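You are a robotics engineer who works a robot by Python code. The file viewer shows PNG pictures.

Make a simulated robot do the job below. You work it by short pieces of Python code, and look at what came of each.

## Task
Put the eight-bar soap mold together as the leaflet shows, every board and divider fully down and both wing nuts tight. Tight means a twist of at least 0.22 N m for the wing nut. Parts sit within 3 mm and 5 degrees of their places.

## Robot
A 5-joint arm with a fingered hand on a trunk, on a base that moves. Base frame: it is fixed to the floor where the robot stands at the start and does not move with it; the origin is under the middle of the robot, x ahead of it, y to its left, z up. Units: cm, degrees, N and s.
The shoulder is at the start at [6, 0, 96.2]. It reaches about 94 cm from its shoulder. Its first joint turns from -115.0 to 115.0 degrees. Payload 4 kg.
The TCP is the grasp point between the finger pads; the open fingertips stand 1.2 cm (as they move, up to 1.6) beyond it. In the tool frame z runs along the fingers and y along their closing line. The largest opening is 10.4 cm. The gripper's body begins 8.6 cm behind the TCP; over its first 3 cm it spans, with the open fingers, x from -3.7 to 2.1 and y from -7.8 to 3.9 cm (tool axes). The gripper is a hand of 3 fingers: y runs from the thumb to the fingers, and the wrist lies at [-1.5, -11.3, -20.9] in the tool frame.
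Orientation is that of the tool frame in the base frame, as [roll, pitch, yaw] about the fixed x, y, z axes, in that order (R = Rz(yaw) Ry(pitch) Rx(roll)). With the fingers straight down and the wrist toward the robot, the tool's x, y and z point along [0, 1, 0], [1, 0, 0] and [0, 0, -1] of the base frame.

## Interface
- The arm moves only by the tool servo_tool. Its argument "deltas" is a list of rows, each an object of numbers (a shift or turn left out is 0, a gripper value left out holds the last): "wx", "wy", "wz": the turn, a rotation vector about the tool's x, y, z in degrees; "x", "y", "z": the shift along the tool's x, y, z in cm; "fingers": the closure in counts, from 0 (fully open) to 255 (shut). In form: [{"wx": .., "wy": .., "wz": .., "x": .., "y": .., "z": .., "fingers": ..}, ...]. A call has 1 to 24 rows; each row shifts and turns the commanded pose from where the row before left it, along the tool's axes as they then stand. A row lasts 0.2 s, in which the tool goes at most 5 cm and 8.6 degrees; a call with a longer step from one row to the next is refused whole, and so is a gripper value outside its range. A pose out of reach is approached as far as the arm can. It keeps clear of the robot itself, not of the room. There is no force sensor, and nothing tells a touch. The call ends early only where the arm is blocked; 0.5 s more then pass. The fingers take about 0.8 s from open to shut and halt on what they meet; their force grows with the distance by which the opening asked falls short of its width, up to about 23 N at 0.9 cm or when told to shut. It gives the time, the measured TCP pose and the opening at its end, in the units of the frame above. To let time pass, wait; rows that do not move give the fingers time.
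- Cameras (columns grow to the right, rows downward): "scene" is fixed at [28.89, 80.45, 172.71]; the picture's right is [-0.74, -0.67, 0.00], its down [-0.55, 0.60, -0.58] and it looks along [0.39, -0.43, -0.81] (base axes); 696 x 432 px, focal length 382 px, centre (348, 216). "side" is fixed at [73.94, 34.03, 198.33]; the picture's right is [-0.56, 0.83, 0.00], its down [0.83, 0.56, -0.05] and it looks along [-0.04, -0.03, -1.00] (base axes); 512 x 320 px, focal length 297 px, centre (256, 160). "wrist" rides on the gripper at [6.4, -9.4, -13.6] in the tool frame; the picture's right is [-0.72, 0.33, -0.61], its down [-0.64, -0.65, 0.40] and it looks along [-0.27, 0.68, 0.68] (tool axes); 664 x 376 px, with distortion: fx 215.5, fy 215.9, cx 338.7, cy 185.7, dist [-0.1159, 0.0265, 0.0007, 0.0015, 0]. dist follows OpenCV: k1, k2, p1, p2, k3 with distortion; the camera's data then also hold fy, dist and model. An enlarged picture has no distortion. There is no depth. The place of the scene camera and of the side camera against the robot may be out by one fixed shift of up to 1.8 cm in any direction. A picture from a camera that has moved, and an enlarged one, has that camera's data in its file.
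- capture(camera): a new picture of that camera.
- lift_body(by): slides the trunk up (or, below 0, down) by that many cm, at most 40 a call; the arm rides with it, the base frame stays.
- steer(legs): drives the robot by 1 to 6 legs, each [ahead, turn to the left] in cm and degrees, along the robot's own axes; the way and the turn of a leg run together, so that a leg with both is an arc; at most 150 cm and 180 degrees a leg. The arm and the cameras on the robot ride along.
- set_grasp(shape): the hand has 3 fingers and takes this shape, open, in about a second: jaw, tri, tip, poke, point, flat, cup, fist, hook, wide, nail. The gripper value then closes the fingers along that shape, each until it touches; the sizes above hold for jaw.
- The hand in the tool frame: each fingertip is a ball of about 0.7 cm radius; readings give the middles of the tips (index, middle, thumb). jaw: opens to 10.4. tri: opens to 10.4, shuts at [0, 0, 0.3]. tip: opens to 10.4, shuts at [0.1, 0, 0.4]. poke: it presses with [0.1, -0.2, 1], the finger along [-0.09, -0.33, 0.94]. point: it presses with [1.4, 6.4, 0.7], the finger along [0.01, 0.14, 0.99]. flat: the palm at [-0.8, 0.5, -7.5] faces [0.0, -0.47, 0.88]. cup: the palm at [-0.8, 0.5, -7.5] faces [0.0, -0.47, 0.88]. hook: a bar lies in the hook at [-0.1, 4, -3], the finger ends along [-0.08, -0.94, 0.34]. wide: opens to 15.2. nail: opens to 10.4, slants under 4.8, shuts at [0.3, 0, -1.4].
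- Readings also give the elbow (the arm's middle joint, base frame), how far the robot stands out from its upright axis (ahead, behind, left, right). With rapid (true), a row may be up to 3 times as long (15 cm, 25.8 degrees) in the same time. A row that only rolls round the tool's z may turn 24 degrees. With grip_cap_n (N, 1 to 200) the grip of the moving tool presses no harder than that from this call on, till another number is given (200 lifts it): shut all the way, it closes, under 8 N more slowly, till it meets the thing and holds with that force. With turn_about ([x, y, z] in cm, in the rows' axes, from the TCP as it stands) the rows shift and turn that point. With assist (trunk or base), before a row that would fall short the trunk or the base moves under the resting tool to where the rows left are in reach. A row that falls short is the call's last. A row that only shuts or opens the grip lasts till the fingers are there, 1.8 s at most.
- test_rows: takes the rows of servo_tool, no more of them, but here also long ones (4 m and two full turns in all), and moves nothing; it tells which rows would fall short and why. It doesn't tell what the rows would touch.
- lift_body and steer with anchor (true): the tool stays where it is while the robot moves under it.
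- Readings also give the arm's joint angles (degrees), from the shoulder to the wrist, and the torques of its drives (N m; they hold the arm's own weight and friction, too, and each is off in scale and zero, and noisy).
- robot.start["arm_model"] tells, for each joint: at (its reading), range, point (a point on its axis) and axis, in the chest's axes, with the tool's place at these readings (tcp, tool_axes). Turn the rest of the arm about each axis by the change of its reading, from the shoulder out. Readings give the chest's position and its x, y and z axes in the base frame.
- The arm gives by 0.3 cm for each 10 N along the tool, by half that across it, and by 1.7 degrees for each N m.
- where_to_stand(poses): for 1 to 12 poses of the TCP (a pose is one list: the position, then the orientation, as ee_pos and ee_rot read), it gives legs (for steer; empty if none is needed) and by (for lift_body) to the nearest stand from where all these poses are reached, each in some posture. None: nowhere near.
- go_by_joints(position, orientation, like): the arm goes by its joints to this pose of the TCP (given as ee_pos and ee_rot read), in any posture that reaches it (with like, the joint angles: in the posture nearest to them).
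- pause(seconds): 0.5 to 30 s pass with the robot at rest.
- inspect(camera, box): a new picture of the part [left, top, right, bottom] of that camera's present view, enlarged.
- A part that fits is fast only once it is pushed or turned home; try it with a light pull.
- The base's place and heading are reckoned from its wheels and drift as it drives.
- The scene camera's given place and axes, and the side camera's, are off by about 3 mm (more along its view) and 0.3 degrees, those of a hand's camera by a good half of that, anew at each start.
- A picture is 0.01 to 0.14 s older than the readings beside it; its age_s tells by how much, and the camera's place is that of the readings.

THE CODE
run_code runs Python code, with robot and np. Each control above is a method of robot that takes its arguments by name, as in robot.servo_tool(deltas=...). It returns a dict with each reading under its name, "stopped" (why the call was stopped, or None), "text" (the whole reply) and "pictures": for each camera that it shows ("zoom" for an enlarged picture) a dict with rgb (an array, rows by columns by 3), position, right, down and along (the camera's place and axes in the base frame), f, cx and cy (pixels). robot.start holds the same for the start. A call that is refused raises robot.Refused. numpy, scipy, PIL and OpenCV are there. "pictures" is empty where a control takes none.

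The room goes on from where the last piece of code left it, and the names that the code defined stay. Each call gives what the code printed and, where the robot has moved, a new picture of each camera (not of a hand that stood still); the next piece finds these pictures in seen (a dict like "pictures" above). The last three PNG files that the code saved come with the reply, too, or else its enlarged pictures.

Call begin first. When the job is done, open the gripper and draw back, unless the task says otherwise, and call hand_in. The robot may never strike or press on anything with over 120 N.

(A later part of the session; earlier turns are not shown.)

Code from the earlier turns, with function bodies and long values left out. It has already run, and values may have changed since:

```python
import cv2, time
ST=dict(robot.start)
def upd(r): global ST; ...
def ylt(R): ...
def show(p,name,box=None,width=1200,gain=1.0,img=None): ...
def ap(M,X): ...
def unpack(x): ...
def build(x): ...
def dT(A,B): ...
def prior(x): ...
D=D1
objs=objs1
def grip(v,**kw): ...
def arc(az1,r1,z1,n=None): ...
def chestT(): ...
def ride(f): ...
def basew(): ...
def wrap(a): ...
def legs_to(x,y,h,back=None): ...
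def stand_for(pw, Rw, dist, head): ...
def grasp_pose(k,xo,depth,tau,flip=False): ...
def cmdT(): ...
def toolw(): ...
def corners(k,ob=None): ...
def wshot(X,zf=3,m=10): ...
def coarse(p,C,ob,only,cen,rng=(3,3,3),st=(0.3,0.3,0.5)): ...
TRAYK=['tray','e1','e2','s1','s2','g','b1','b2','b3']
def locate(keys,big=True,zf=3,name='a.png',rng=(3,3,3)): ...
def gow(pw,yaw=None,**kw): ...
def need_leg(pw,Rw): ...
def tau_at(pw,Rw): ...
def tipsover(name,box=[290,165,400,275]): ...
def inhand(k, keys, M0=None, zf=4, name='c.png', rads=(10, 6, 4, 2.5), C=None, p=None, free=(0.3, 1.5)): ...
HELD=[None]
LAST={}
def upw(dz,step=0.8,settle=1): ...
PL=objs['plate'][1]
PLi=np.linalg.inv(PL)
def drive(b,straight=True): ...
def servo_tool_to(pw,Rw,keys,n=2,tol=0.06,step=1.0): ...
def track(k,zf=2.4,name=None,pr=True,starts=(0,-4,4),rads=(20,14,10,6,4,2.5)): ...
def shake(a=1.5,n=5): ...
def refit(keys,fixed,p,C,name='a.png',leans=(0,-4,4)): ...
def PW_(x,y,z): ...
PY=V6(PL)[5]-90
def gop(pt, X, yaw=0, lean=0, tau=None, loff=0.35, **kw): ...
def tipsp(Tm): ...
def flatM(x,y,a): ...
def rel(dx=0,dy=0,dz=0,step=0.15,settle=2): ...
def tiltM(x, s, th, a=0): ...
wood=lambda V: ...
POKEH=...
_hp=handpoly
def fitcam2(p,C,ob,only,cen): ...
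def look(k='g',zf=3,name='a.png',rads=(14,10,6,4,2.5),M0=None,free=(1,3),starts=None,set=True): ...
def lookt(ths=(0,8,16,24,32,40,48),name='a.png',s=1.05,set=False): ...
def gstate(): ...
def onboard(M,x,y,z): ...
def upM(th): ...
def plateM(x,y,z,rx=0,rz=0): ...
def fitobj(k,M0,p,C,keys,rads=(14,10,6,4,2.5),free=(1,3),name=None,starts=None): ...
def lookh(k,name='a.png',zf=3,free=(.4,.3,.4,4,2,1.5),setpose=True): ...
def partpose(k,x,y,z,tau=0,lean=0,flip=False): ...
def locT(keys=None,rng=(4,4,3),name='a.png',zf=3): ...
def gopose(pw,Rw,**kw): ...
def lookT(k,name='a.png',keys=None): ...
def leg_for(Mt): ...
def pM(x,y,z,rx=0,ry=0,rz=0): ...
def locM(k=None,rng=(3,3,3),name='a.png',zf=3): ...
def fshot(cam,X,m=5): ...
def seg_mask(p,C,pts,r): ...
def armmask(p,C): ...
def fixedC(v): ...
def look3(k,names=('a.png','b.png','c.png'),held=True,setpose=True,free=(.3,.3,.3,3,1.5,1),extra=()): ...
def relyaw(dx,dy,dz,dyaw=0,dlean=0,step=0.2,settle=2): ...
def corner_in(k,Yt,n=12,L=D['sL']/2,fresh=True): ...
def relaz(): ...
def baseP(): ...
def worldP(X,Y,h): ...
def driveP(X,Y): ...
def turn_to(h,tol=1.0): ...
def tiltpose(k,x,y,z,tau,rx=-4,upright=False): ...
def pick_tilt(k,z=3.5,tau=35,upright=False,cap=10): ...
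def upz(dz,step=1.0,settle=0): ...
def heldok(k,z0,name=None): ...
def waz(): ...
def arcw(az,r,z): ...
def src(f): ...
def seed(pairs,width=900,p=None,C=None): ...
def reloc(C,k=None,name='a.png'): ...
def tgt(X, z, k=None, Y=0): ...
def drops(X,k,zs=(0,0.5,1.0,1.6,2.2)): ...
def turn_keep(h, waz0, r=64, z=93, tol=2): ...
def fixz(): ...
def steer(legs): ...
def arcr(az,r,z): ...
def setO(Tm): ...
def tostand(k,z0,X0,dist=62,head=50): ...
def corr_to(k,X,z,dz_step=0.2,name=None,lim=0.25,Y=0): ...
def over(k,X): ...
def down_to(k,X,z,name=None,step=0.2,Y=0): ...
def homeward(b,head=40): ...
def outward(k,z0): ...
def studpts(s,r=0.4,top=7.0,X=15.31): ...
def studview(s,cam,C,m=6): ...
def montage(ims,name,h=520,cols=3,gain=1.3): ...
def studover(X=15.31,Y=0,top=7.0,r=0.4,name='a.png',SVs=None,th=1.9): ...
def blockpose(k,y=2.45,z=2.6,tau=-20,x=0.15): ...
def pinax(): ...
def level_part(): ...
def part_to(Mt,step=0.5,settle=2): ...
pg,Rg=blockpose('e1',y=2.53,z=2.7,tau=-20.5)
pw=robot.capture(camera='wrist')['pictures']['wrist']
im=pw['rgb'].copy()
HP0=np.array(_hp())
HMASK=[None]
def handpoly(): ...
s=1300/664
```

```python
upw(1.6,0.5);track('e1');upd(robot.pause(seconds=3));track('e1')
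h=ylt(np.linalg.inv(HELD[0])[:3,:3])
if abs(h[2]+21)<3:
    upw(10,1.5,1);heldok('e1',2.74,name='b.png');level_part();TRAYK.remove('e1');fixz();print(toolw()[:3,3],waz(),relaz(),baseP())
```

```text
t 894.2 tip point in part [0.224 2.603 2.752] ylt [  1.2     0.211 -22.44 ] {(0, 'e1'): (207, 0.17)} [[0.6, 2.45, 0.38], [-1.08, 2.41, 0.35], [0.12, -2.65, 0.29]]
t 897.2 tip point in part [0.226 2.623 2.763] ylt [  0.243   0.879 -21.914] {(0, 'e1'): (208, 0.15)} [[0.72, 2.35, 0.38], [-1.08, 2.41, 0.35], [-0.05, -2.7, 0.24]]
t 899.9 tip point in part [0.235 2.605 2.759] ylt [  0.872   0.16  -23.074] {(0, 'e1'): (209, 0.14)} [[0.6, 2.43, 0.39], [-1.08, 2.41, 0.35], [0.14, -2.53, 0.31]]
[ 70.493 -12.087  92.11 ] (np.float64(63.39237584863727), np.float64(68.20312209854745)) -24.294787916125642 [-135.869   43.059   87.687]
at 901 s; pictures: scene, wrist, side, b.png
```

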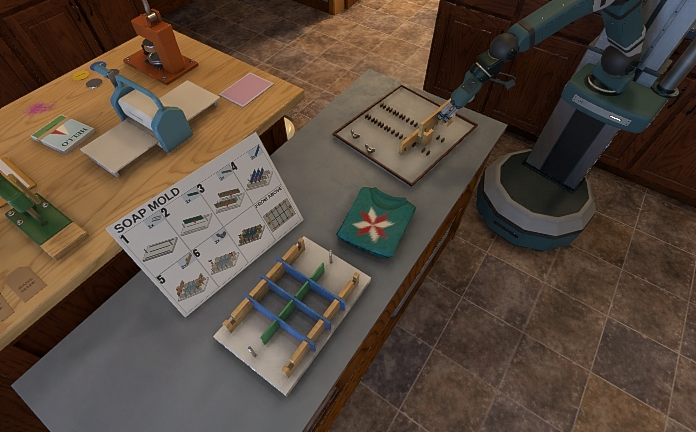

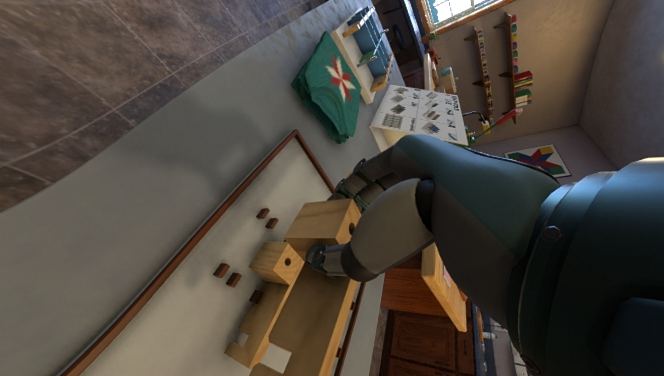

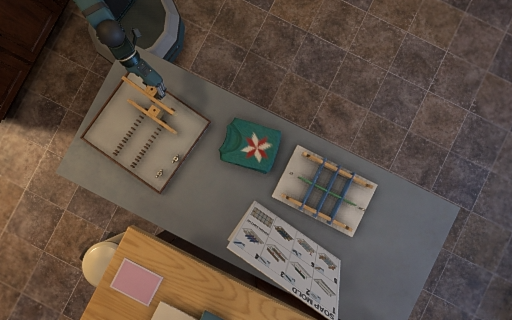

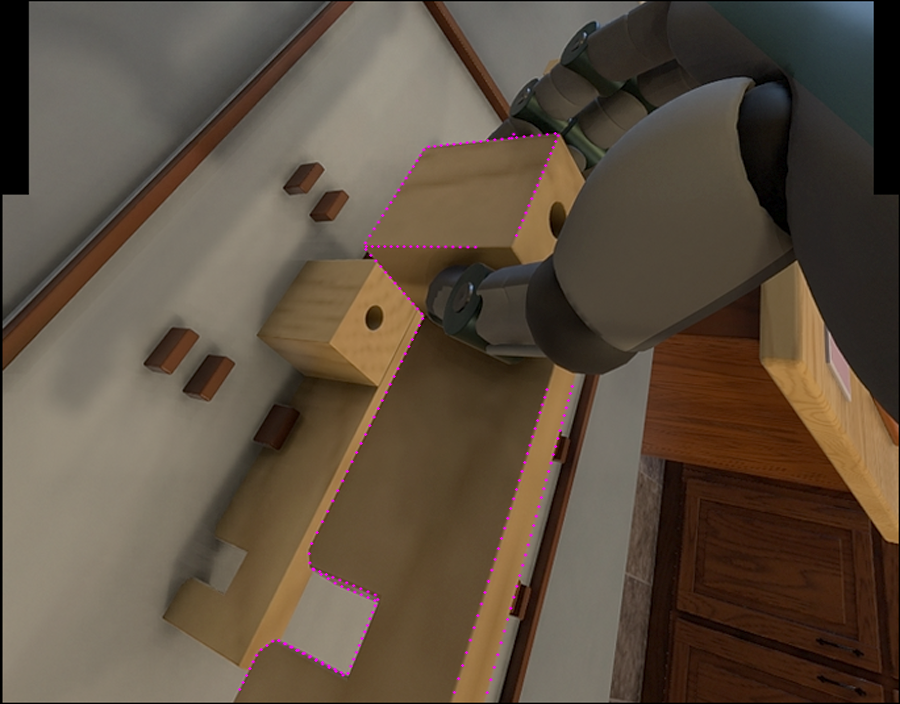

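```python
arcw(55,66,92.5);heldok('e1',2.74)
b=baseP();a=PY+90+np.degrees(np.arctan2(57-b[1],-110-b[0]))
turn_keep(a,52,66,92.5);heldok('e1',2.74);arcw(40,66,92.5);driveP(-110,57);heldok('e1',2.74,name='b.png');print(ap(PLi,toolw()[None,:3,3]),relaz())
```

```text
t 901.9 tip point in part [0.239 2.601 2.754] ylt [  1.13    0.211 -23.359] {(0, 'e1'): (210, 0.13)} [[0.6, 2.43, 0.39], [-1.08, 2.41, 0.35], [0.14, -2.53, 0.31]]
t 908.4 tip point in part [0.185 2.663 2.794] ylt [  0.909   0.412 -24.83 ] {(0, 'e1'): (210, 0.2)} [[0.6, 2.43, 0.39], [-1.08, 2.41, 0.35], [0.14, -2.69, 0.32]]
base [ 22.397 -55.024 125.649] wanted [ 22.602 -55.164   0.   ]
plate frame [-109.835   57.186  125.649]
t 912.1 tip point in part [0.238 2.639 2.73 ] ylt [  0.091   0.423 -25.499] {(0, 'e1'): (208, 0.25)} [[0.57, 2.26, 0.3], [-1.08, 2.41, 0.35], [-0.02, -2.6, 0.32]]
[[-68.737   4.595  13.918]] -85.51351760954184
at 912 s; pictures: scene, wrist, side, b.png
```

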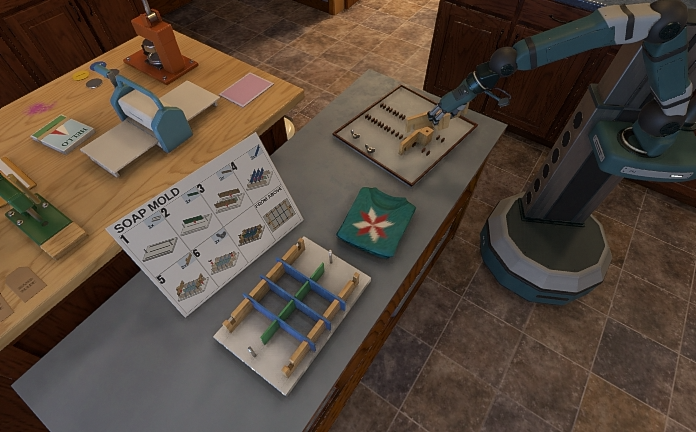

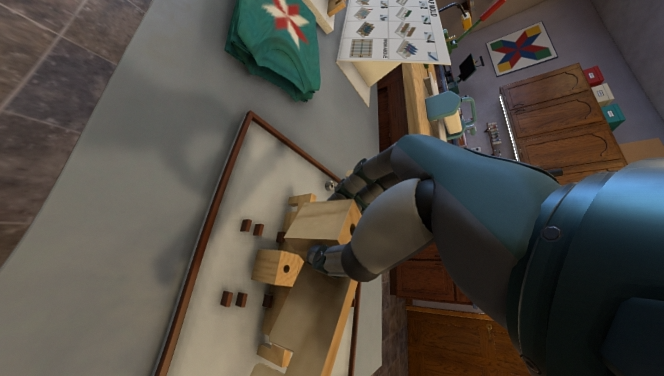

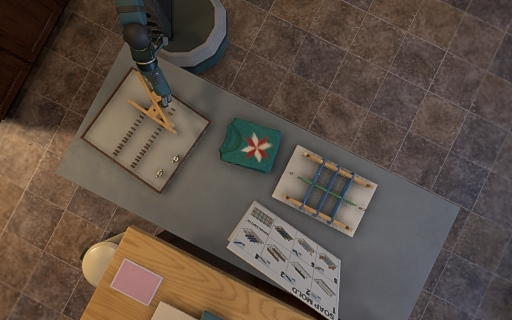

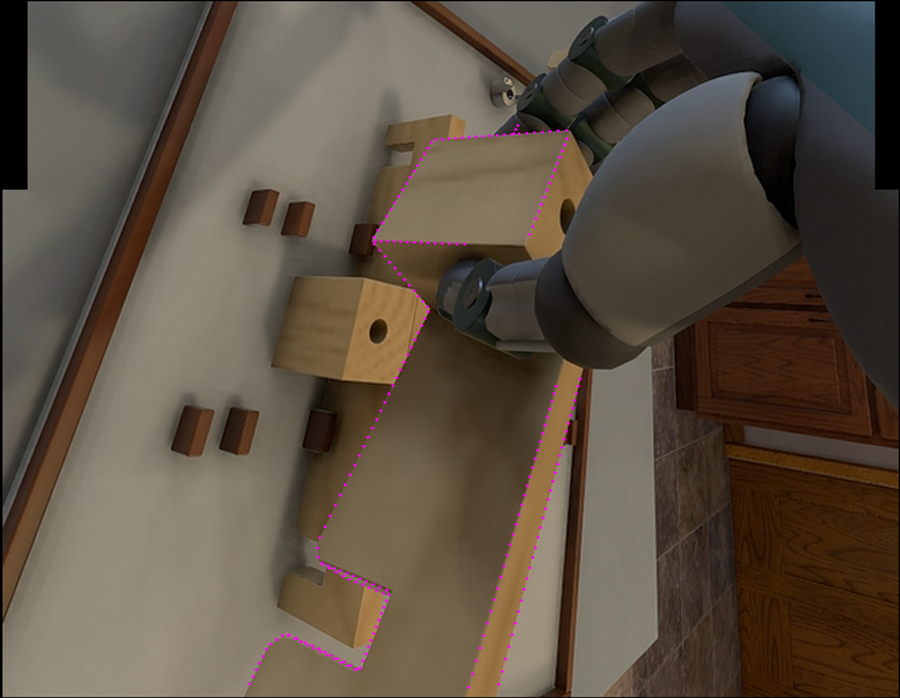

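```python
arcr(-60,62,92.5);driveP(-40,58);heldok('e1',2.74)
locM('e1',rng=(6,6,4));print(baseP())
```

```text
base [11.866 16.405 98.561] wanted [12.752 14.147  0.   ]
plate frame [-37.648  58.593  98.561]
t 921.1 tip point in part [0.176 2.641 2.778] ylt [  0.575   0.465 -26.196] {(0, 'e1'): (203, 0.21)} [[0.7, 2.44, 0.42], [-1.08, 2.41, 0.35], [0.08, -2.63, 0.3]]
coarse 0.558 (array([-2.4,  1.8,  0. ]), np.float64(1.0))
coarse 0.546 (array([-0., -0.,  0.]), np.float64(0.0))
cam 1004 0.31 tool [62.038 59.355 92.501] [ 63.407  -0.456 -19.947] was [59.476 60.953 92.59 ] [ 64.379   0.193 -20.921] base [13.678 15.622 97.589]
[-38.654  56.894  97.589]
at 921 s; pictures: scene, wrist, side, a.png
```

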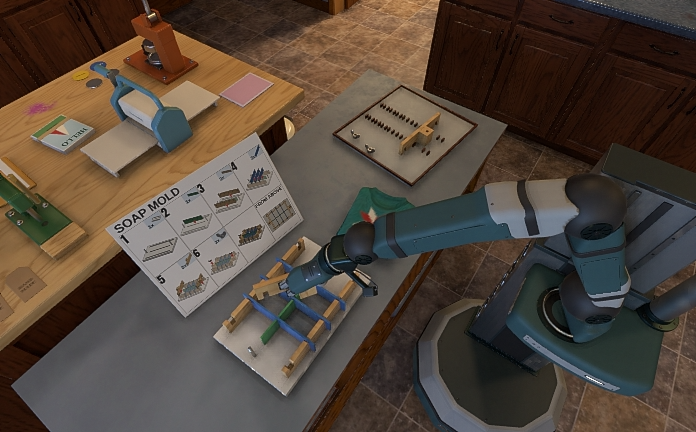

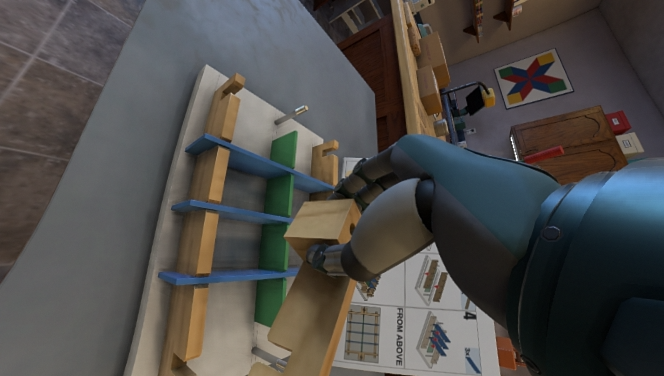

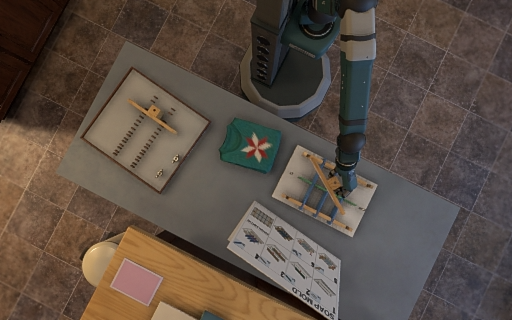

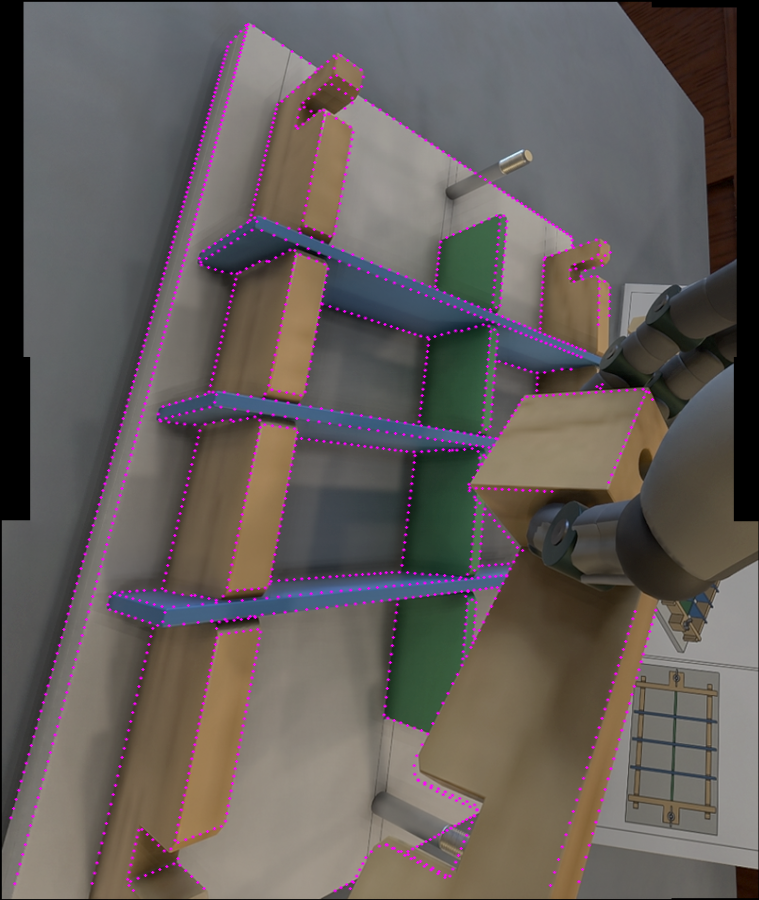

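```python
XE=12.72
def tgtE(s,z,dx=0,Y=0): return pM(s*XE+dx,Y,z,rz=-90*s)
Mt=tgtE(1,4);Td=Mt@np.linalg.inv(HELD[0]);print(ylt(Td[:3,:3]))
b=stand_for(Td[:3,:3]@np.zeros(3)+Td[:3,3],Td[:3,:3],54,75);bp=ap(PLi,np.array([[b[0],b[1],0]]))[0][:2];print(bp)
arcr(-105,58,92.5);driveP(*bp);turn_to(75,2);heldok('e1',2.74);print(ap(PLi,toolw()[None,:3,3]))
Td=tgtE(1,10.5)@np.linalg.inv(HELD[0]);gopose(Td[:3,3]+PL[:3,:3]@[2,3,0],Td[:3,:3],step=2.5)
locM('e1',rng=(5,5,4));print(baseP(),leg_for(Mt))
```

```text
[  7.845   0.465 -26.197]
[44.361 60.662]
base [ -0.781  97.717 100.529] wanted [-0.564 97.493  0.   ]
plate frame [ 44.611  60.849 100.529]
t 931.3 tip point in part [0.201 2.595 2.75 ] ylt [  0.142   0.134 -27.758] {(0, 'e1'): (182, 0.15)} [[0.7, 2.44, 0.42], [-1.08, 2.41, 0.35], [0.09, -2.47, 0.33]]
[[14.084 13.024 13.818]]
coarse 0.579 (array([-0.2,  0.1,  0. ]), np.float64(0.5))
coarse 0.58 (array([-0. ,  0.2,  0. ]), np.float64(0.0))
cam 409 0.51 tool [60.711 77.868 92.117] [  7.145   0.216 -25.596] was [60.235 78.148 92.242] [  7.412   0.783 -25.848] base [-0.239 97.738 73.631]
[44.563 60.309 73.631] 2.081086234748763
at 933 s; pictures: scene, wrist, side, a.png
```

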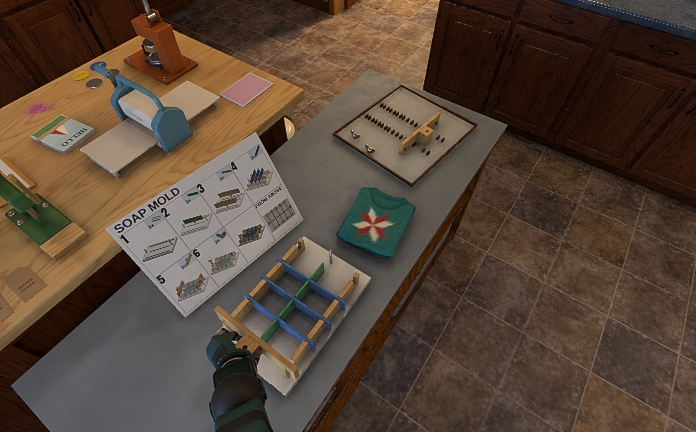

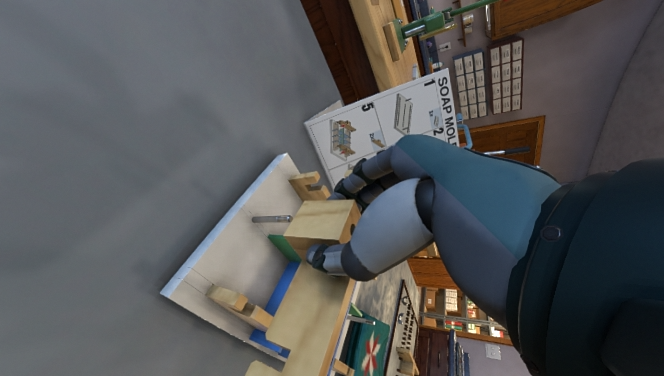

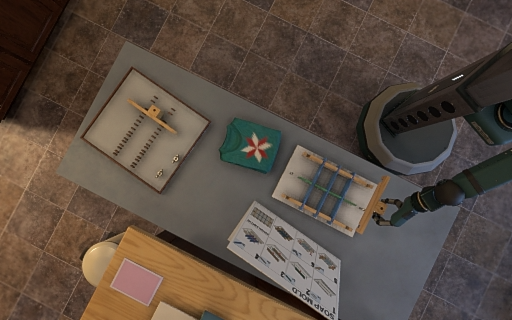

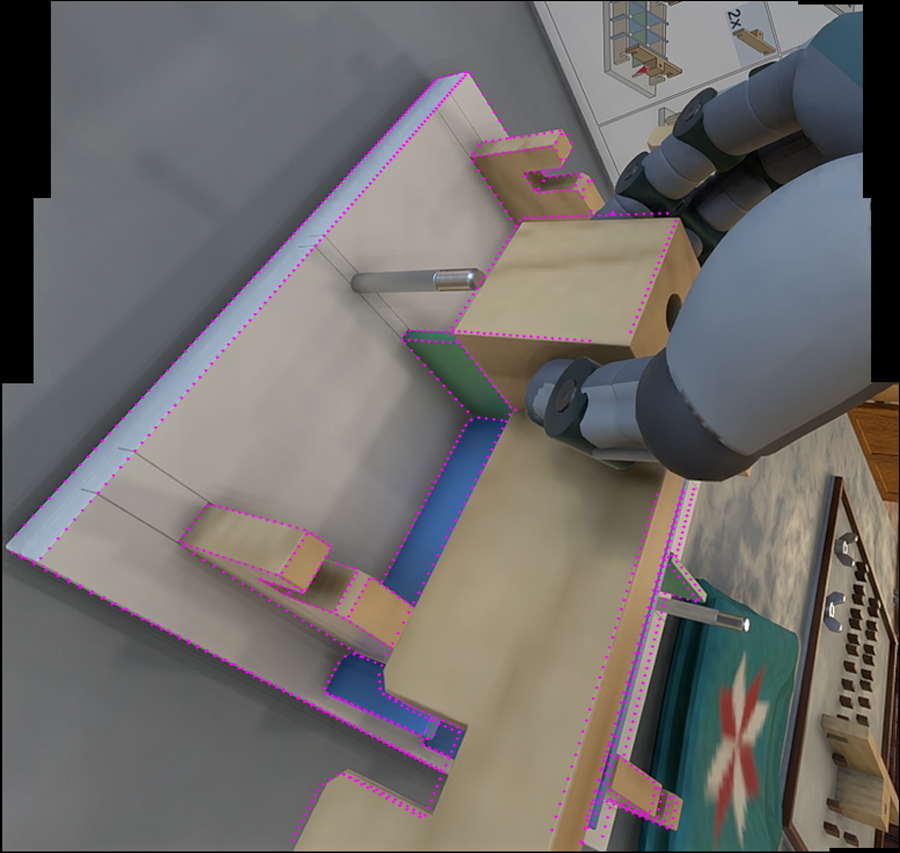

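```python
steer([[2.6,0]]);lookh('e1',name=None)
print(part_to(tgtE(1,9.0),step=1.5,settle=0));print(part_to(tgtE(1,7.2),step=0.8))
M=look3('e1');print('leg',leg_for(tgtE(1,5)),'hole',onboard(M,0,D['hy'],0),onboard(M,0,D['hy'],4.94))
```

```text
coarse 0.56 (array([ 0.2, -0.2,  0. ]), np.float64(0.5))
cam 366 0.32 fit e1 (172, 0.25, 0.81) 
   e1 [ 16.901   1.518  10.266   3.508  -0.092 -90.814] ends [17.058 12.599 10.249] [16.744 -9.563 10.284] 
     tool [ -0.181   0.358 -24.884] held [0.207 2.607 2.753] [  0.648   0.227 -28.391]
-0.47651794805906456
-0.4407185834762082
coarse 0.508 (array([-0. , -0.4,  0. ]), np.float64(0.0))
cam 411 0.37 fit e1 (148, 0.27, 0.72) 
   e1 [ 12.783  -0.16    6.998   0.459  -0.908 -90.616] ends [12.902 10.92   6.822] [ 12.664 -11.239   7.173] 
     tool [  0.522   0.426 -27.998] held [0.196 2.657 2.744] [  1.134  -0.491 -28.439]
=>  e1 [ 12.79   -0.152   7.021   0.536  -1.02  -90.574] ends [12.901 10.928  6.824] [ 12.679 -11.231   7.218] 
      [(148, 0.32), (215, 0.27), (144, 0.41)] [(247, 0.51), (480, 0.19), (335, 0.19)] plate shift [0.245 0.153 0.034]
leg -0.632655552146904 hole [15.383 -0.177  7.045] [15.338 -0.089 11.984]
at 936 s; pictures: scene, wrist, side, a.png, b.png, c.png
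```

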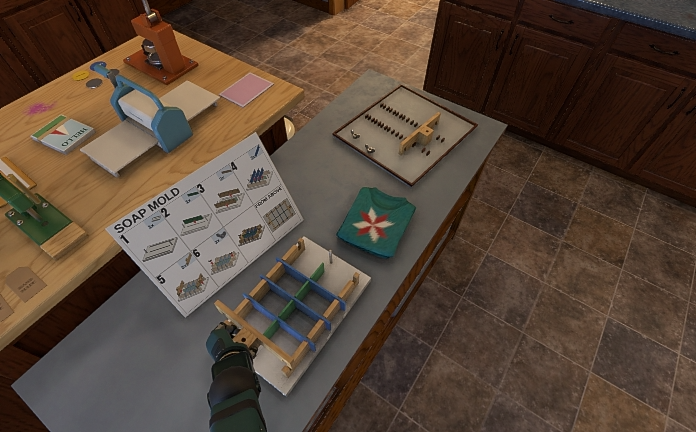

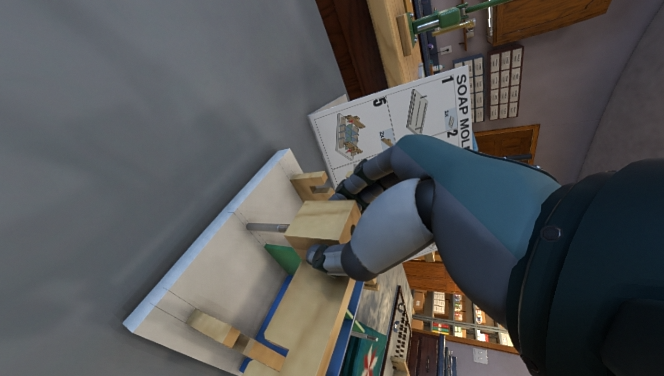

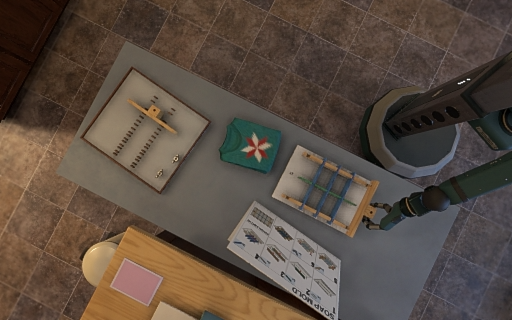

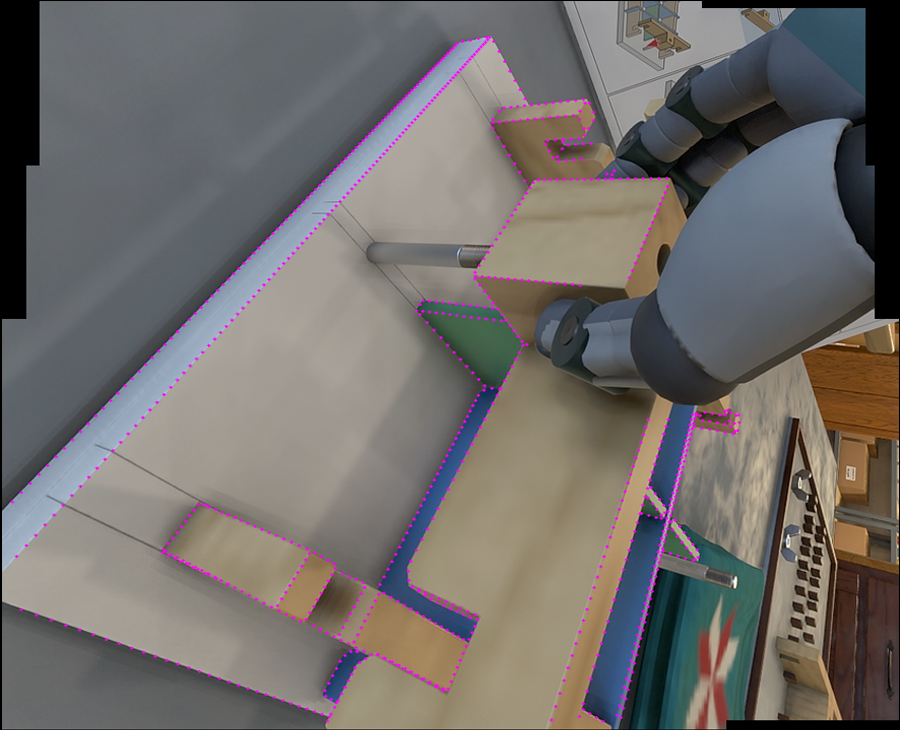

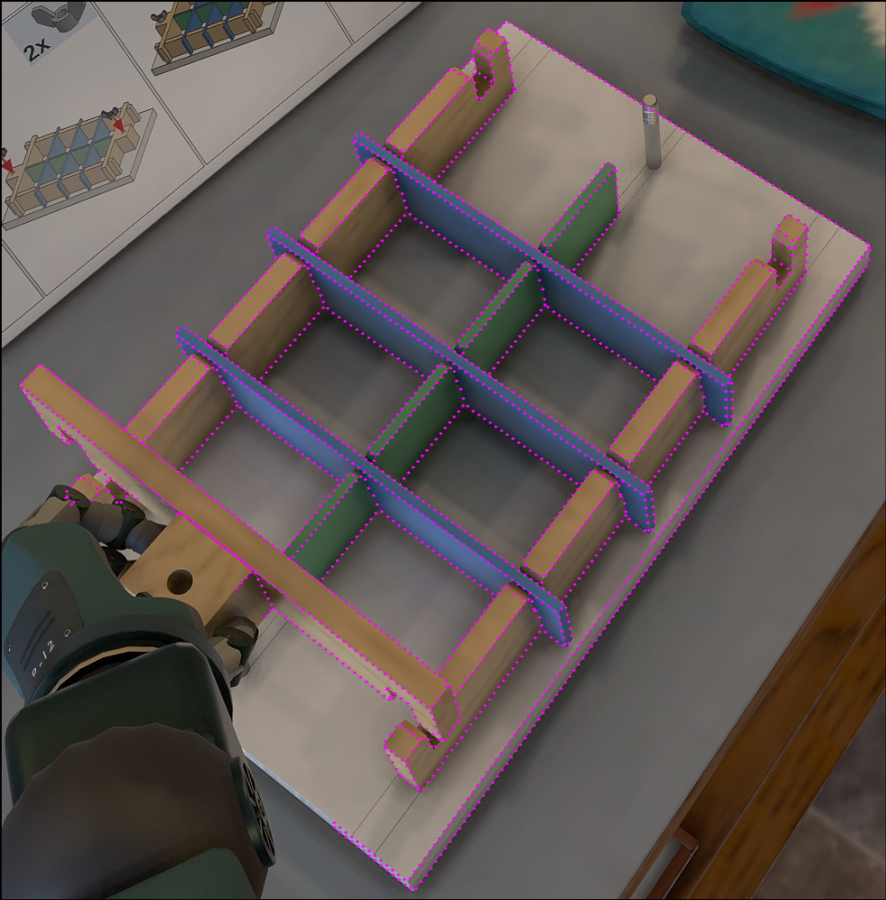

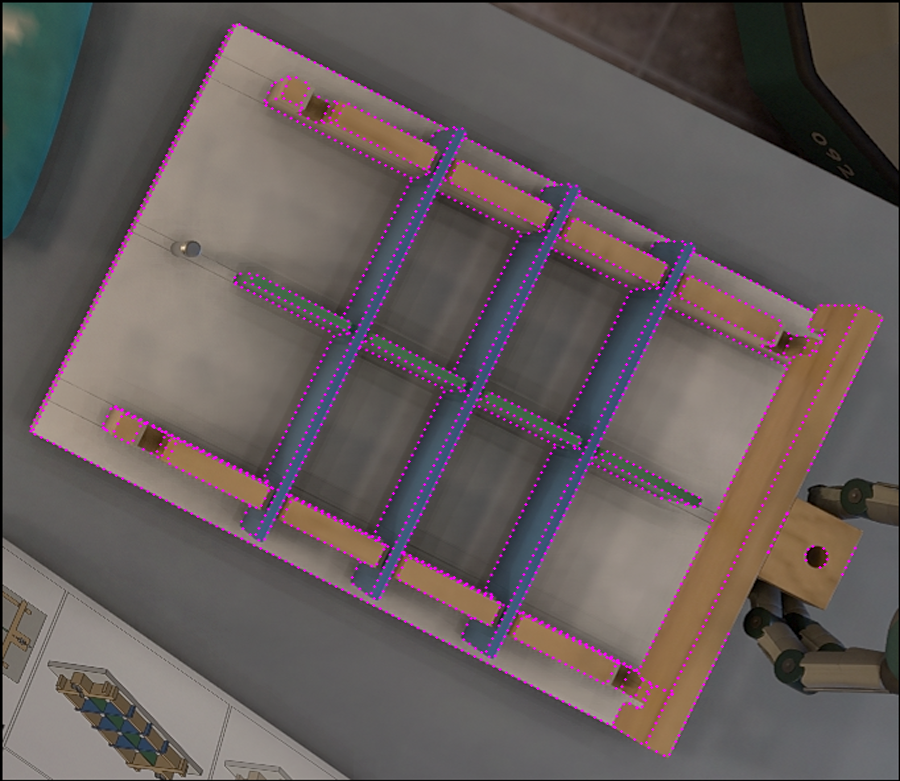

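```python
def hole(k):
    M=objs[k][1];print('   hole',onboard(M,0,D['hy'],0),onboard(M,0,D['hy'],4.94))
print(part_to(tgtE(1,6.85,dx=0.02),step=0.2));M=lookh('e1');hole('e1')
```

```text
-0.5424394424838759
coarse 0.582 (array([-0. , -0.2,  0. ]), np.float64(-0.5))
cam 414 0.34 fit e1 (144, 0.3, 0.65) 
   e1 [ 12.776   0.027   6.825   0.365   0.216 -90.009] ends [12.778 11.109  6.867] [ 12.775 -11.054   6.783] 
     tool [  1.181  -0.67  -28.12 ] held [0.199 2.655 2.738] [  1.188  -0.461 -28.489]
   hole [15.37   0.027  6.842] [15.338  0.008 11.781]
at 937 s; pictures: scene, wrist, side, a.png
```

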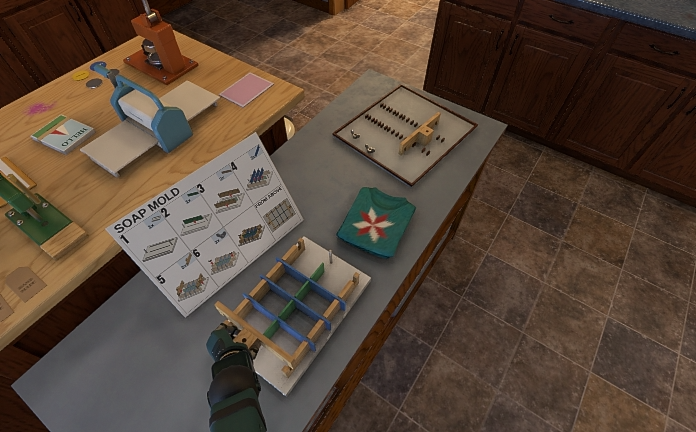

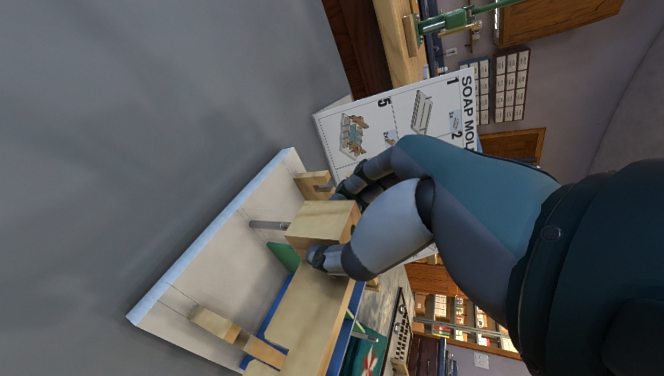

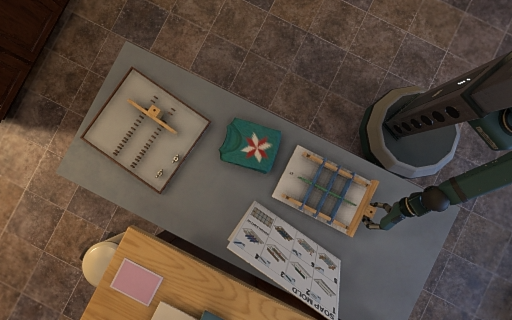

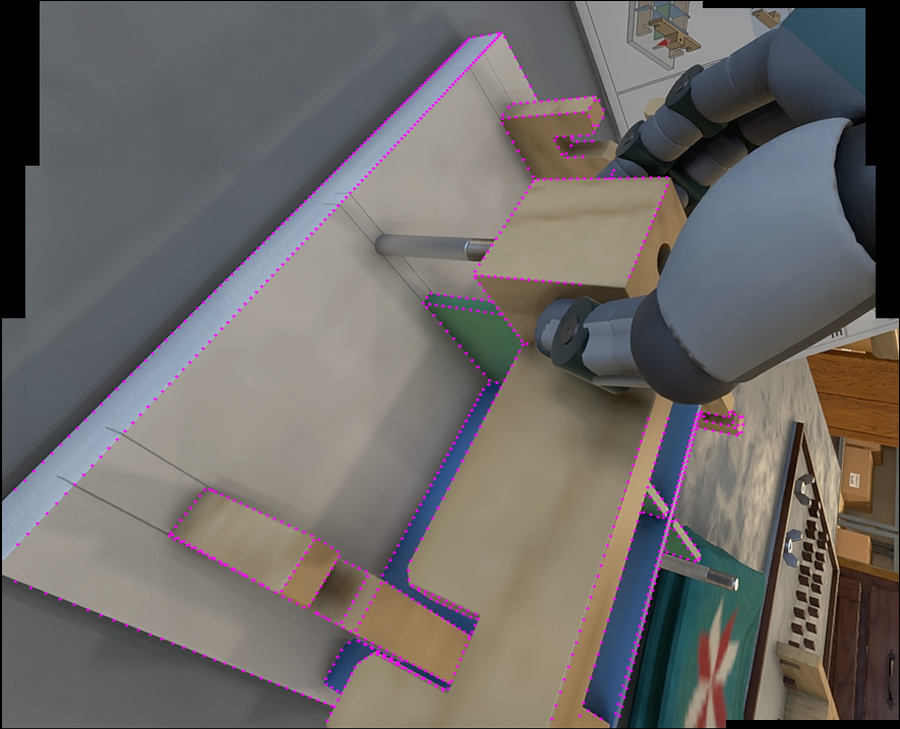

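```python
def descend(k,X,zs,Y=0,tol=0.22):
    for i,z in enumerate(zs):
        v=down_to(k,X,z,Y=Y,name='a.png',step=0.2);hole(k)
        if v[2]>z+tol or max(abs(v[3]),abs(v[4]))>2.5: print('STOP');return False
    return True
descend('e1',12.75,[6.0,5.3,4.5,3.2])
```

```text
coarse 0.568 (array([-0., -0.,  0.]), np.float64(0.0))
cam 394 0.32 fit e1 (162, 0.41, 0.75) 
   e1 [ 12.653  -0.031   6.094   0.07    1.581 -88.034] ends [12.273 11.041  6.399] [ 13.033 -11.102   5.788] 
     tool [  1.173  -0.668 -28.108] held [0.188 2.725 2.76 ] [ -0.792   0.914 -28.155]
   hole [15.245  0.058  6.097] [15.244 -0.078 11.035]
coarse 0.51 (array([ 0.2, -0.2,  0. ]), np.float64(0.0))
cam 390 0.36 fit e1 (156, 0.28, 0.7) 
   e1 [ 12.846   0.112   5.237   0.509  -0.02  -90.497] ends [12.943 11.194  5.233] [ 12.75  -10.97    5.241] 
     tool [  1.183  -0.592 -28.147] held [0.137 2.685 2.795] [  1.675  -0.627 -28.655]
   hole [15.439  0.09   5.26 ] [15.395  0.092 10.2  ]
coarse 0.533 (array([-0. , -0.2,  0. ]), np.float64(0.0))
cam 438 0.35 fit e1 (159, 0.31, 0.78) 
   e1 [ 12.822   0.108   4.414   1.251   0.903 -90.437] ends [12.906 11.188  4.589] [ 12.737 -10.973   4.24 ] 
     tool [  1.188  -0.634 -28.128] held [0.14  2.714 2.789] [  1.63    0.233 -29.404]
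   hole [15.414  0.087  4.471] [15.306  0.01   9.409]
coarse 0.555 (array([-0., -0.,  0.]), np.float64(0.0))
cam 415 0.37 fit e1 (154, 0.38, 0.8) 
   e1 [ 12.781   0.105   3.27    1.884   1.147 -90.216] ends [12.823 11.184  3.492] [ 12.739 -10.975   3.048] 
     tool [  1.175  -0.653 -28.159] held [0.147 2.727 2.791] [  1.407   0.447 -30.071]
   hole [15.373  0.093  3.355] [15.21  -0.005  8.292]
at 944 s; pictures: scene, wrist, side, a.png
```

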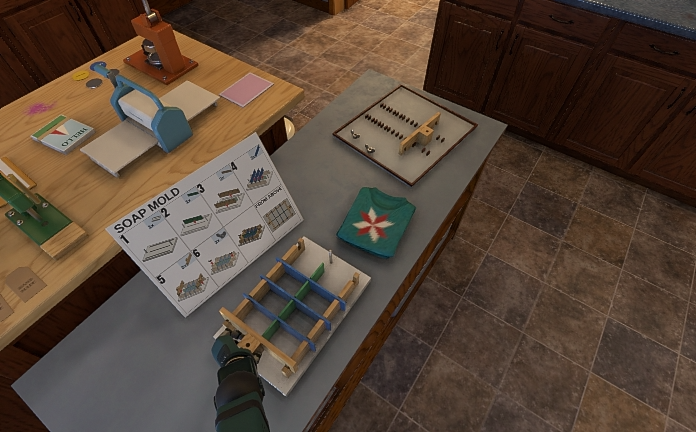

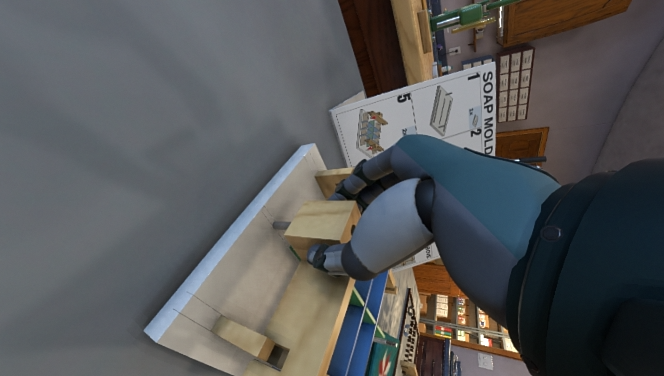

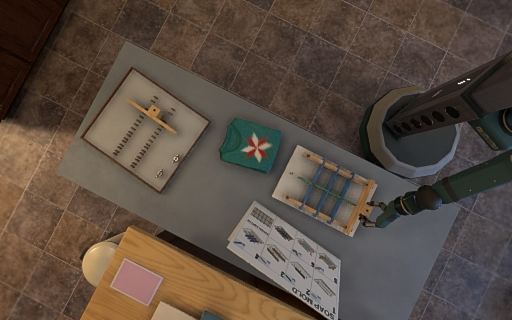

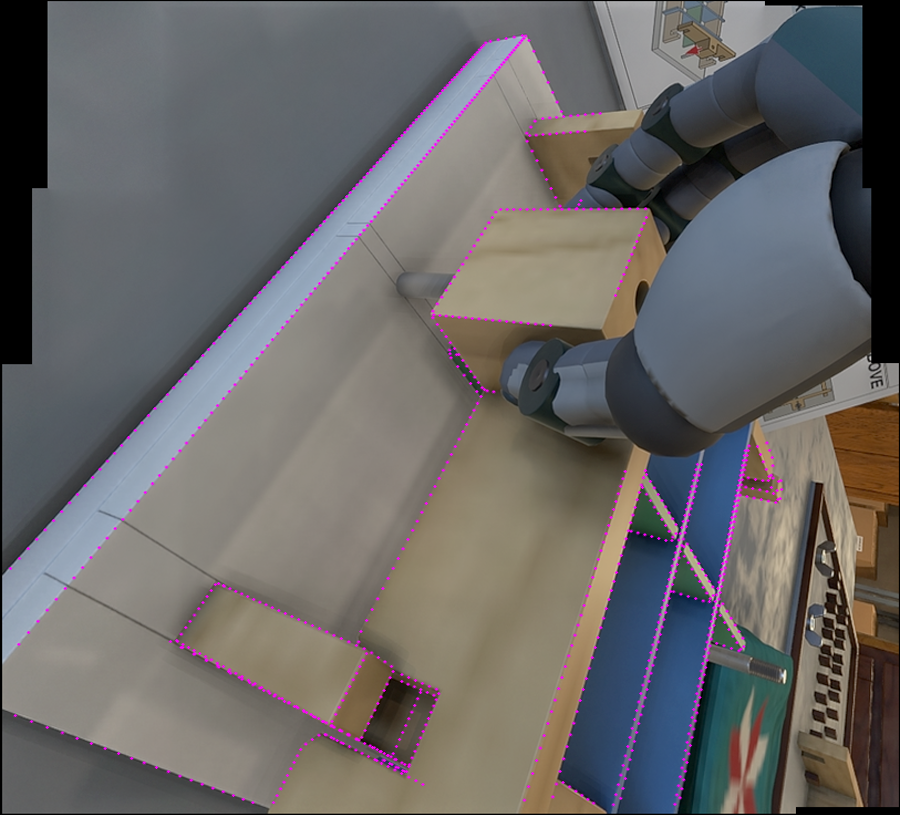

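```python
relyaw(0.03,-0.05,-0.4,dlean=0.8,step=0.2);lookh('e1',name=None)
descend('e1',12.75,[2.0,1.0,0.25],Y=0.02)
```

```text
coarse 0.476 (array([-0. , -0.2,  0. ]), np.float64(-0.5))
cam 443 0.36 fit e1 (161, 0.33, 0.81) 
   e1 [ 12.797   0.108   2.803   1.379   0.294 -89.949] ends [12.787 11.189  2.86 ] [ 12.807 -10.974   2.746] 
     tool [  1.177  -0.179 -28.497] held [0.159 2.711 2.744] [  1.129   0.088 -29.881]
coarse 0.641 (array([-0.2, -0. ,  0. ]), np.float64(-0.5))
cam 457 0.4 fit e1 (159, 0.32, 0.82) 
   e1 [ 12.754   0.034   2.144   1.798   1.188 -89.36 ] ends [12.631 11.113  2.374] [ 12.878 -11.044   1.914] 
     tool [  1.28   -0.003 -28.768] held [0.174 2.673 2.772] [  0.676   1.165 -30.578]
   hole [15.346  0.062  2.226] [15.192 -0.042  7.162]
coarse 0.6 (array([-0.2,  0.2,  0. ]), np.float64(-0.5))
cam 481 0.36 fit e1 (139, 0.23, 0.84) 
   e1 [ 12.615   0.084   1.738  -1.483   2.782 -89.436] ends [12.506 11.153  2.276] [ 12.724 -10.984   1.2  ] 
     tool [  1.458   0.414 -28.953] held [0.178 2.631 2.585] [  0.813   3.218 -27.51 ]
   hole [15.207  0.113  1.671] [15.338 -0.126  6.604]
STOP
at 949 s; pictures: scene, wrist, side, a.png
```

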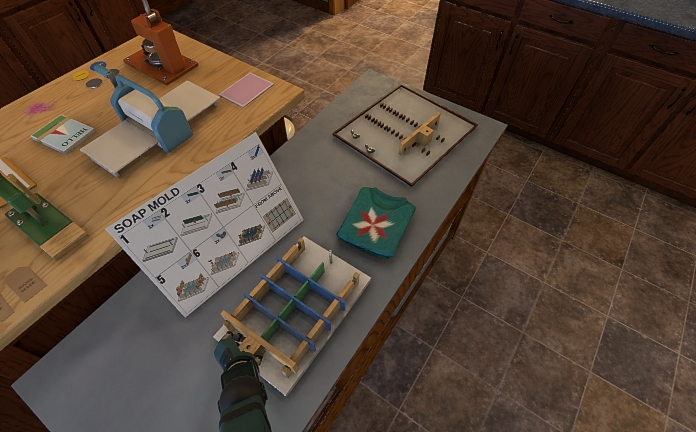

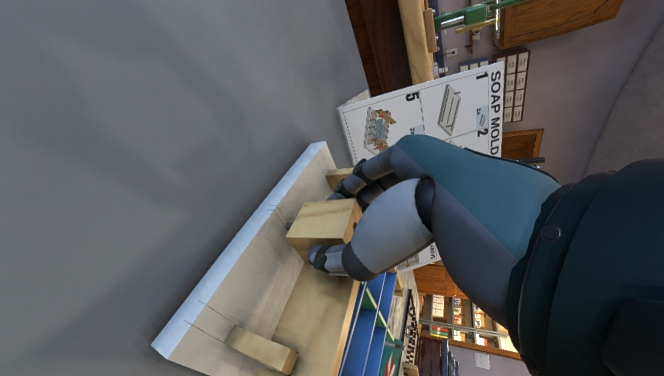

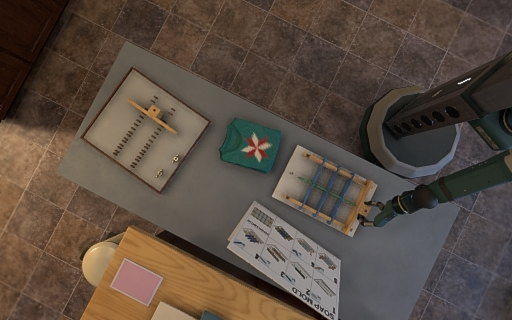

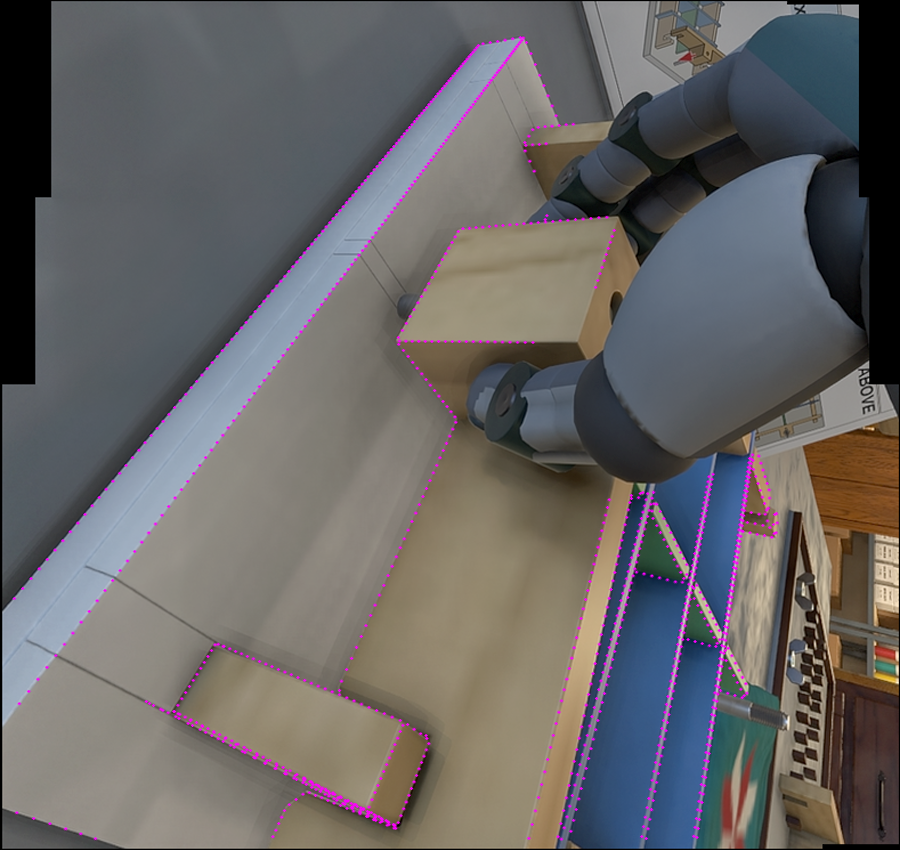

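```python
rel(0,0,0.9,step=0.2,settle=1);lookh('e1',name=None)
relyaw(0.1,-0.02,0.25,dyaw=-0.6,step=0.12);M=lookh('e1');hole('e1')
```

```text
coarse 0.364 (array([ 0.2, -0.4,  0. ]), np.float64(0.5))
cam 416 0.48 fit e1 (139, 0.23, 0.82) 
   e1 [ 12.717   0.086   1.843   0.581   2.023 -89.661] ends [12.651 11.161  2.234] [ 12.782 -10.988   1.452] 
     tool [  1.438   0.105 -28.787] held [0.179 2.618 2.699] [  1.122   2.116 -29.407]
coarse 0.628 (array([-0.2, -0. ,  0. ]), np.float64(-0.5))
cam 437 0.4 fit e1 (68, 0.35, 0.82) 
   e1 [ 12.826   0.028   2.196  -0.1     1.324 -91.027] ends [13.025 11.106  2.452] [ 12.628 -11.049   1.939] 
     tool [  0.897   0.108 -28.063] held [0.193 2.617 2.719] [  1.922   1.436 -28.008]
   hole [15.419 -0.018  2.191] [15.426 -0.132  7.13 ]
at 951 s; pictures: scene, wrist, side, a.png
```

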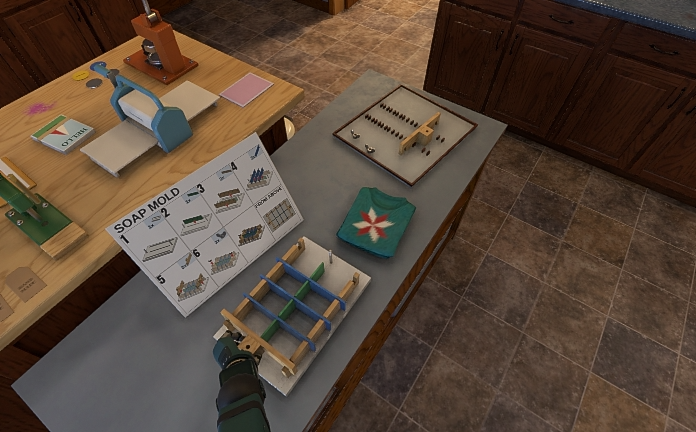

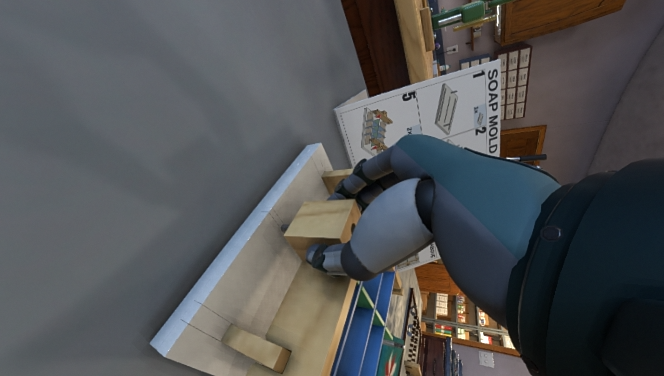

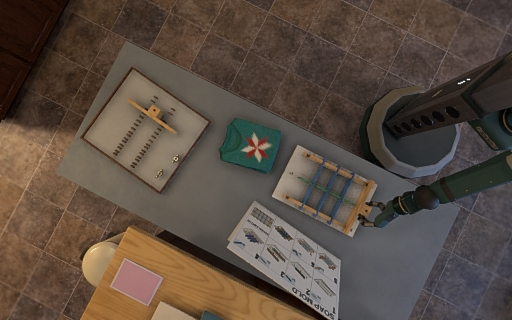

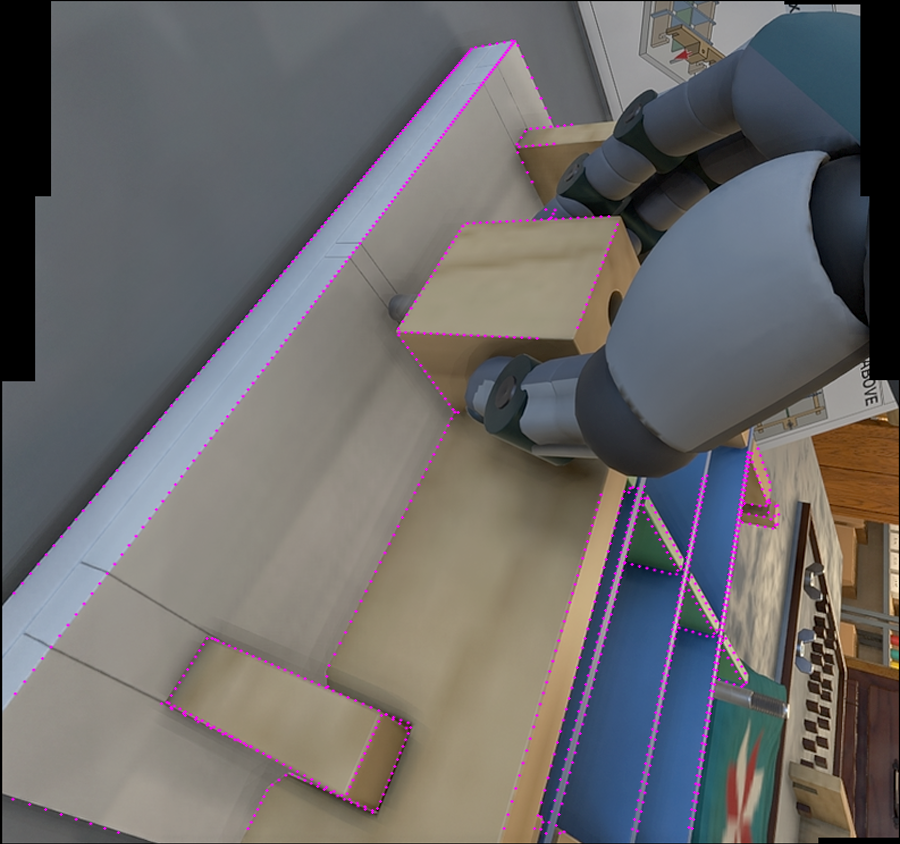

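```python
relyaw(-0.08,0.0,-0.1,dyaw=0.3,dlean=0.6,step=0.1);M=lookh('e1',name=None)
rel(0,0,-0.4,step=0.1);M=lookh('e1');hole('e1')
```

```text
coarse 0.586 (array([-0. , -0.2,  0. ]), np.float64(0.0))
cam 453 0.41 fit e1 (138, 0.2, 0.8) 
   e1 [ 12.846   0.089   2.154   0.015   1.364 -91.113] ends [13.061 11.166  2.418] [ 12.631 -10.988   1.89 ] 
     tool [  1.15    0.551 -28.654] held [0.225 2.589 2.69 ] [  2.264   1.913 -28.722]
coarse 0.614 (array([-0., -0.,  0.]), np.float64(0.0))
cam 458 0.37 fit e1 (136, 0.18, 0.81) 
   e1 [ 12.718   0.066   1.833  -0.291   2.241 -90.421] ends [12.799 11.139  2.267] [ 12.637 -11.008   1.4  ] 
     tool [  1.153   0.475 -28.652] held [0.195 2.631 2.7  ] [  1.562   2.724 -28.422]
   hole [15.311  0.047  1.82 ] [15.335 -0.146  6.756]
at 953 s; pictures: scene, wrist, side, a.png
```

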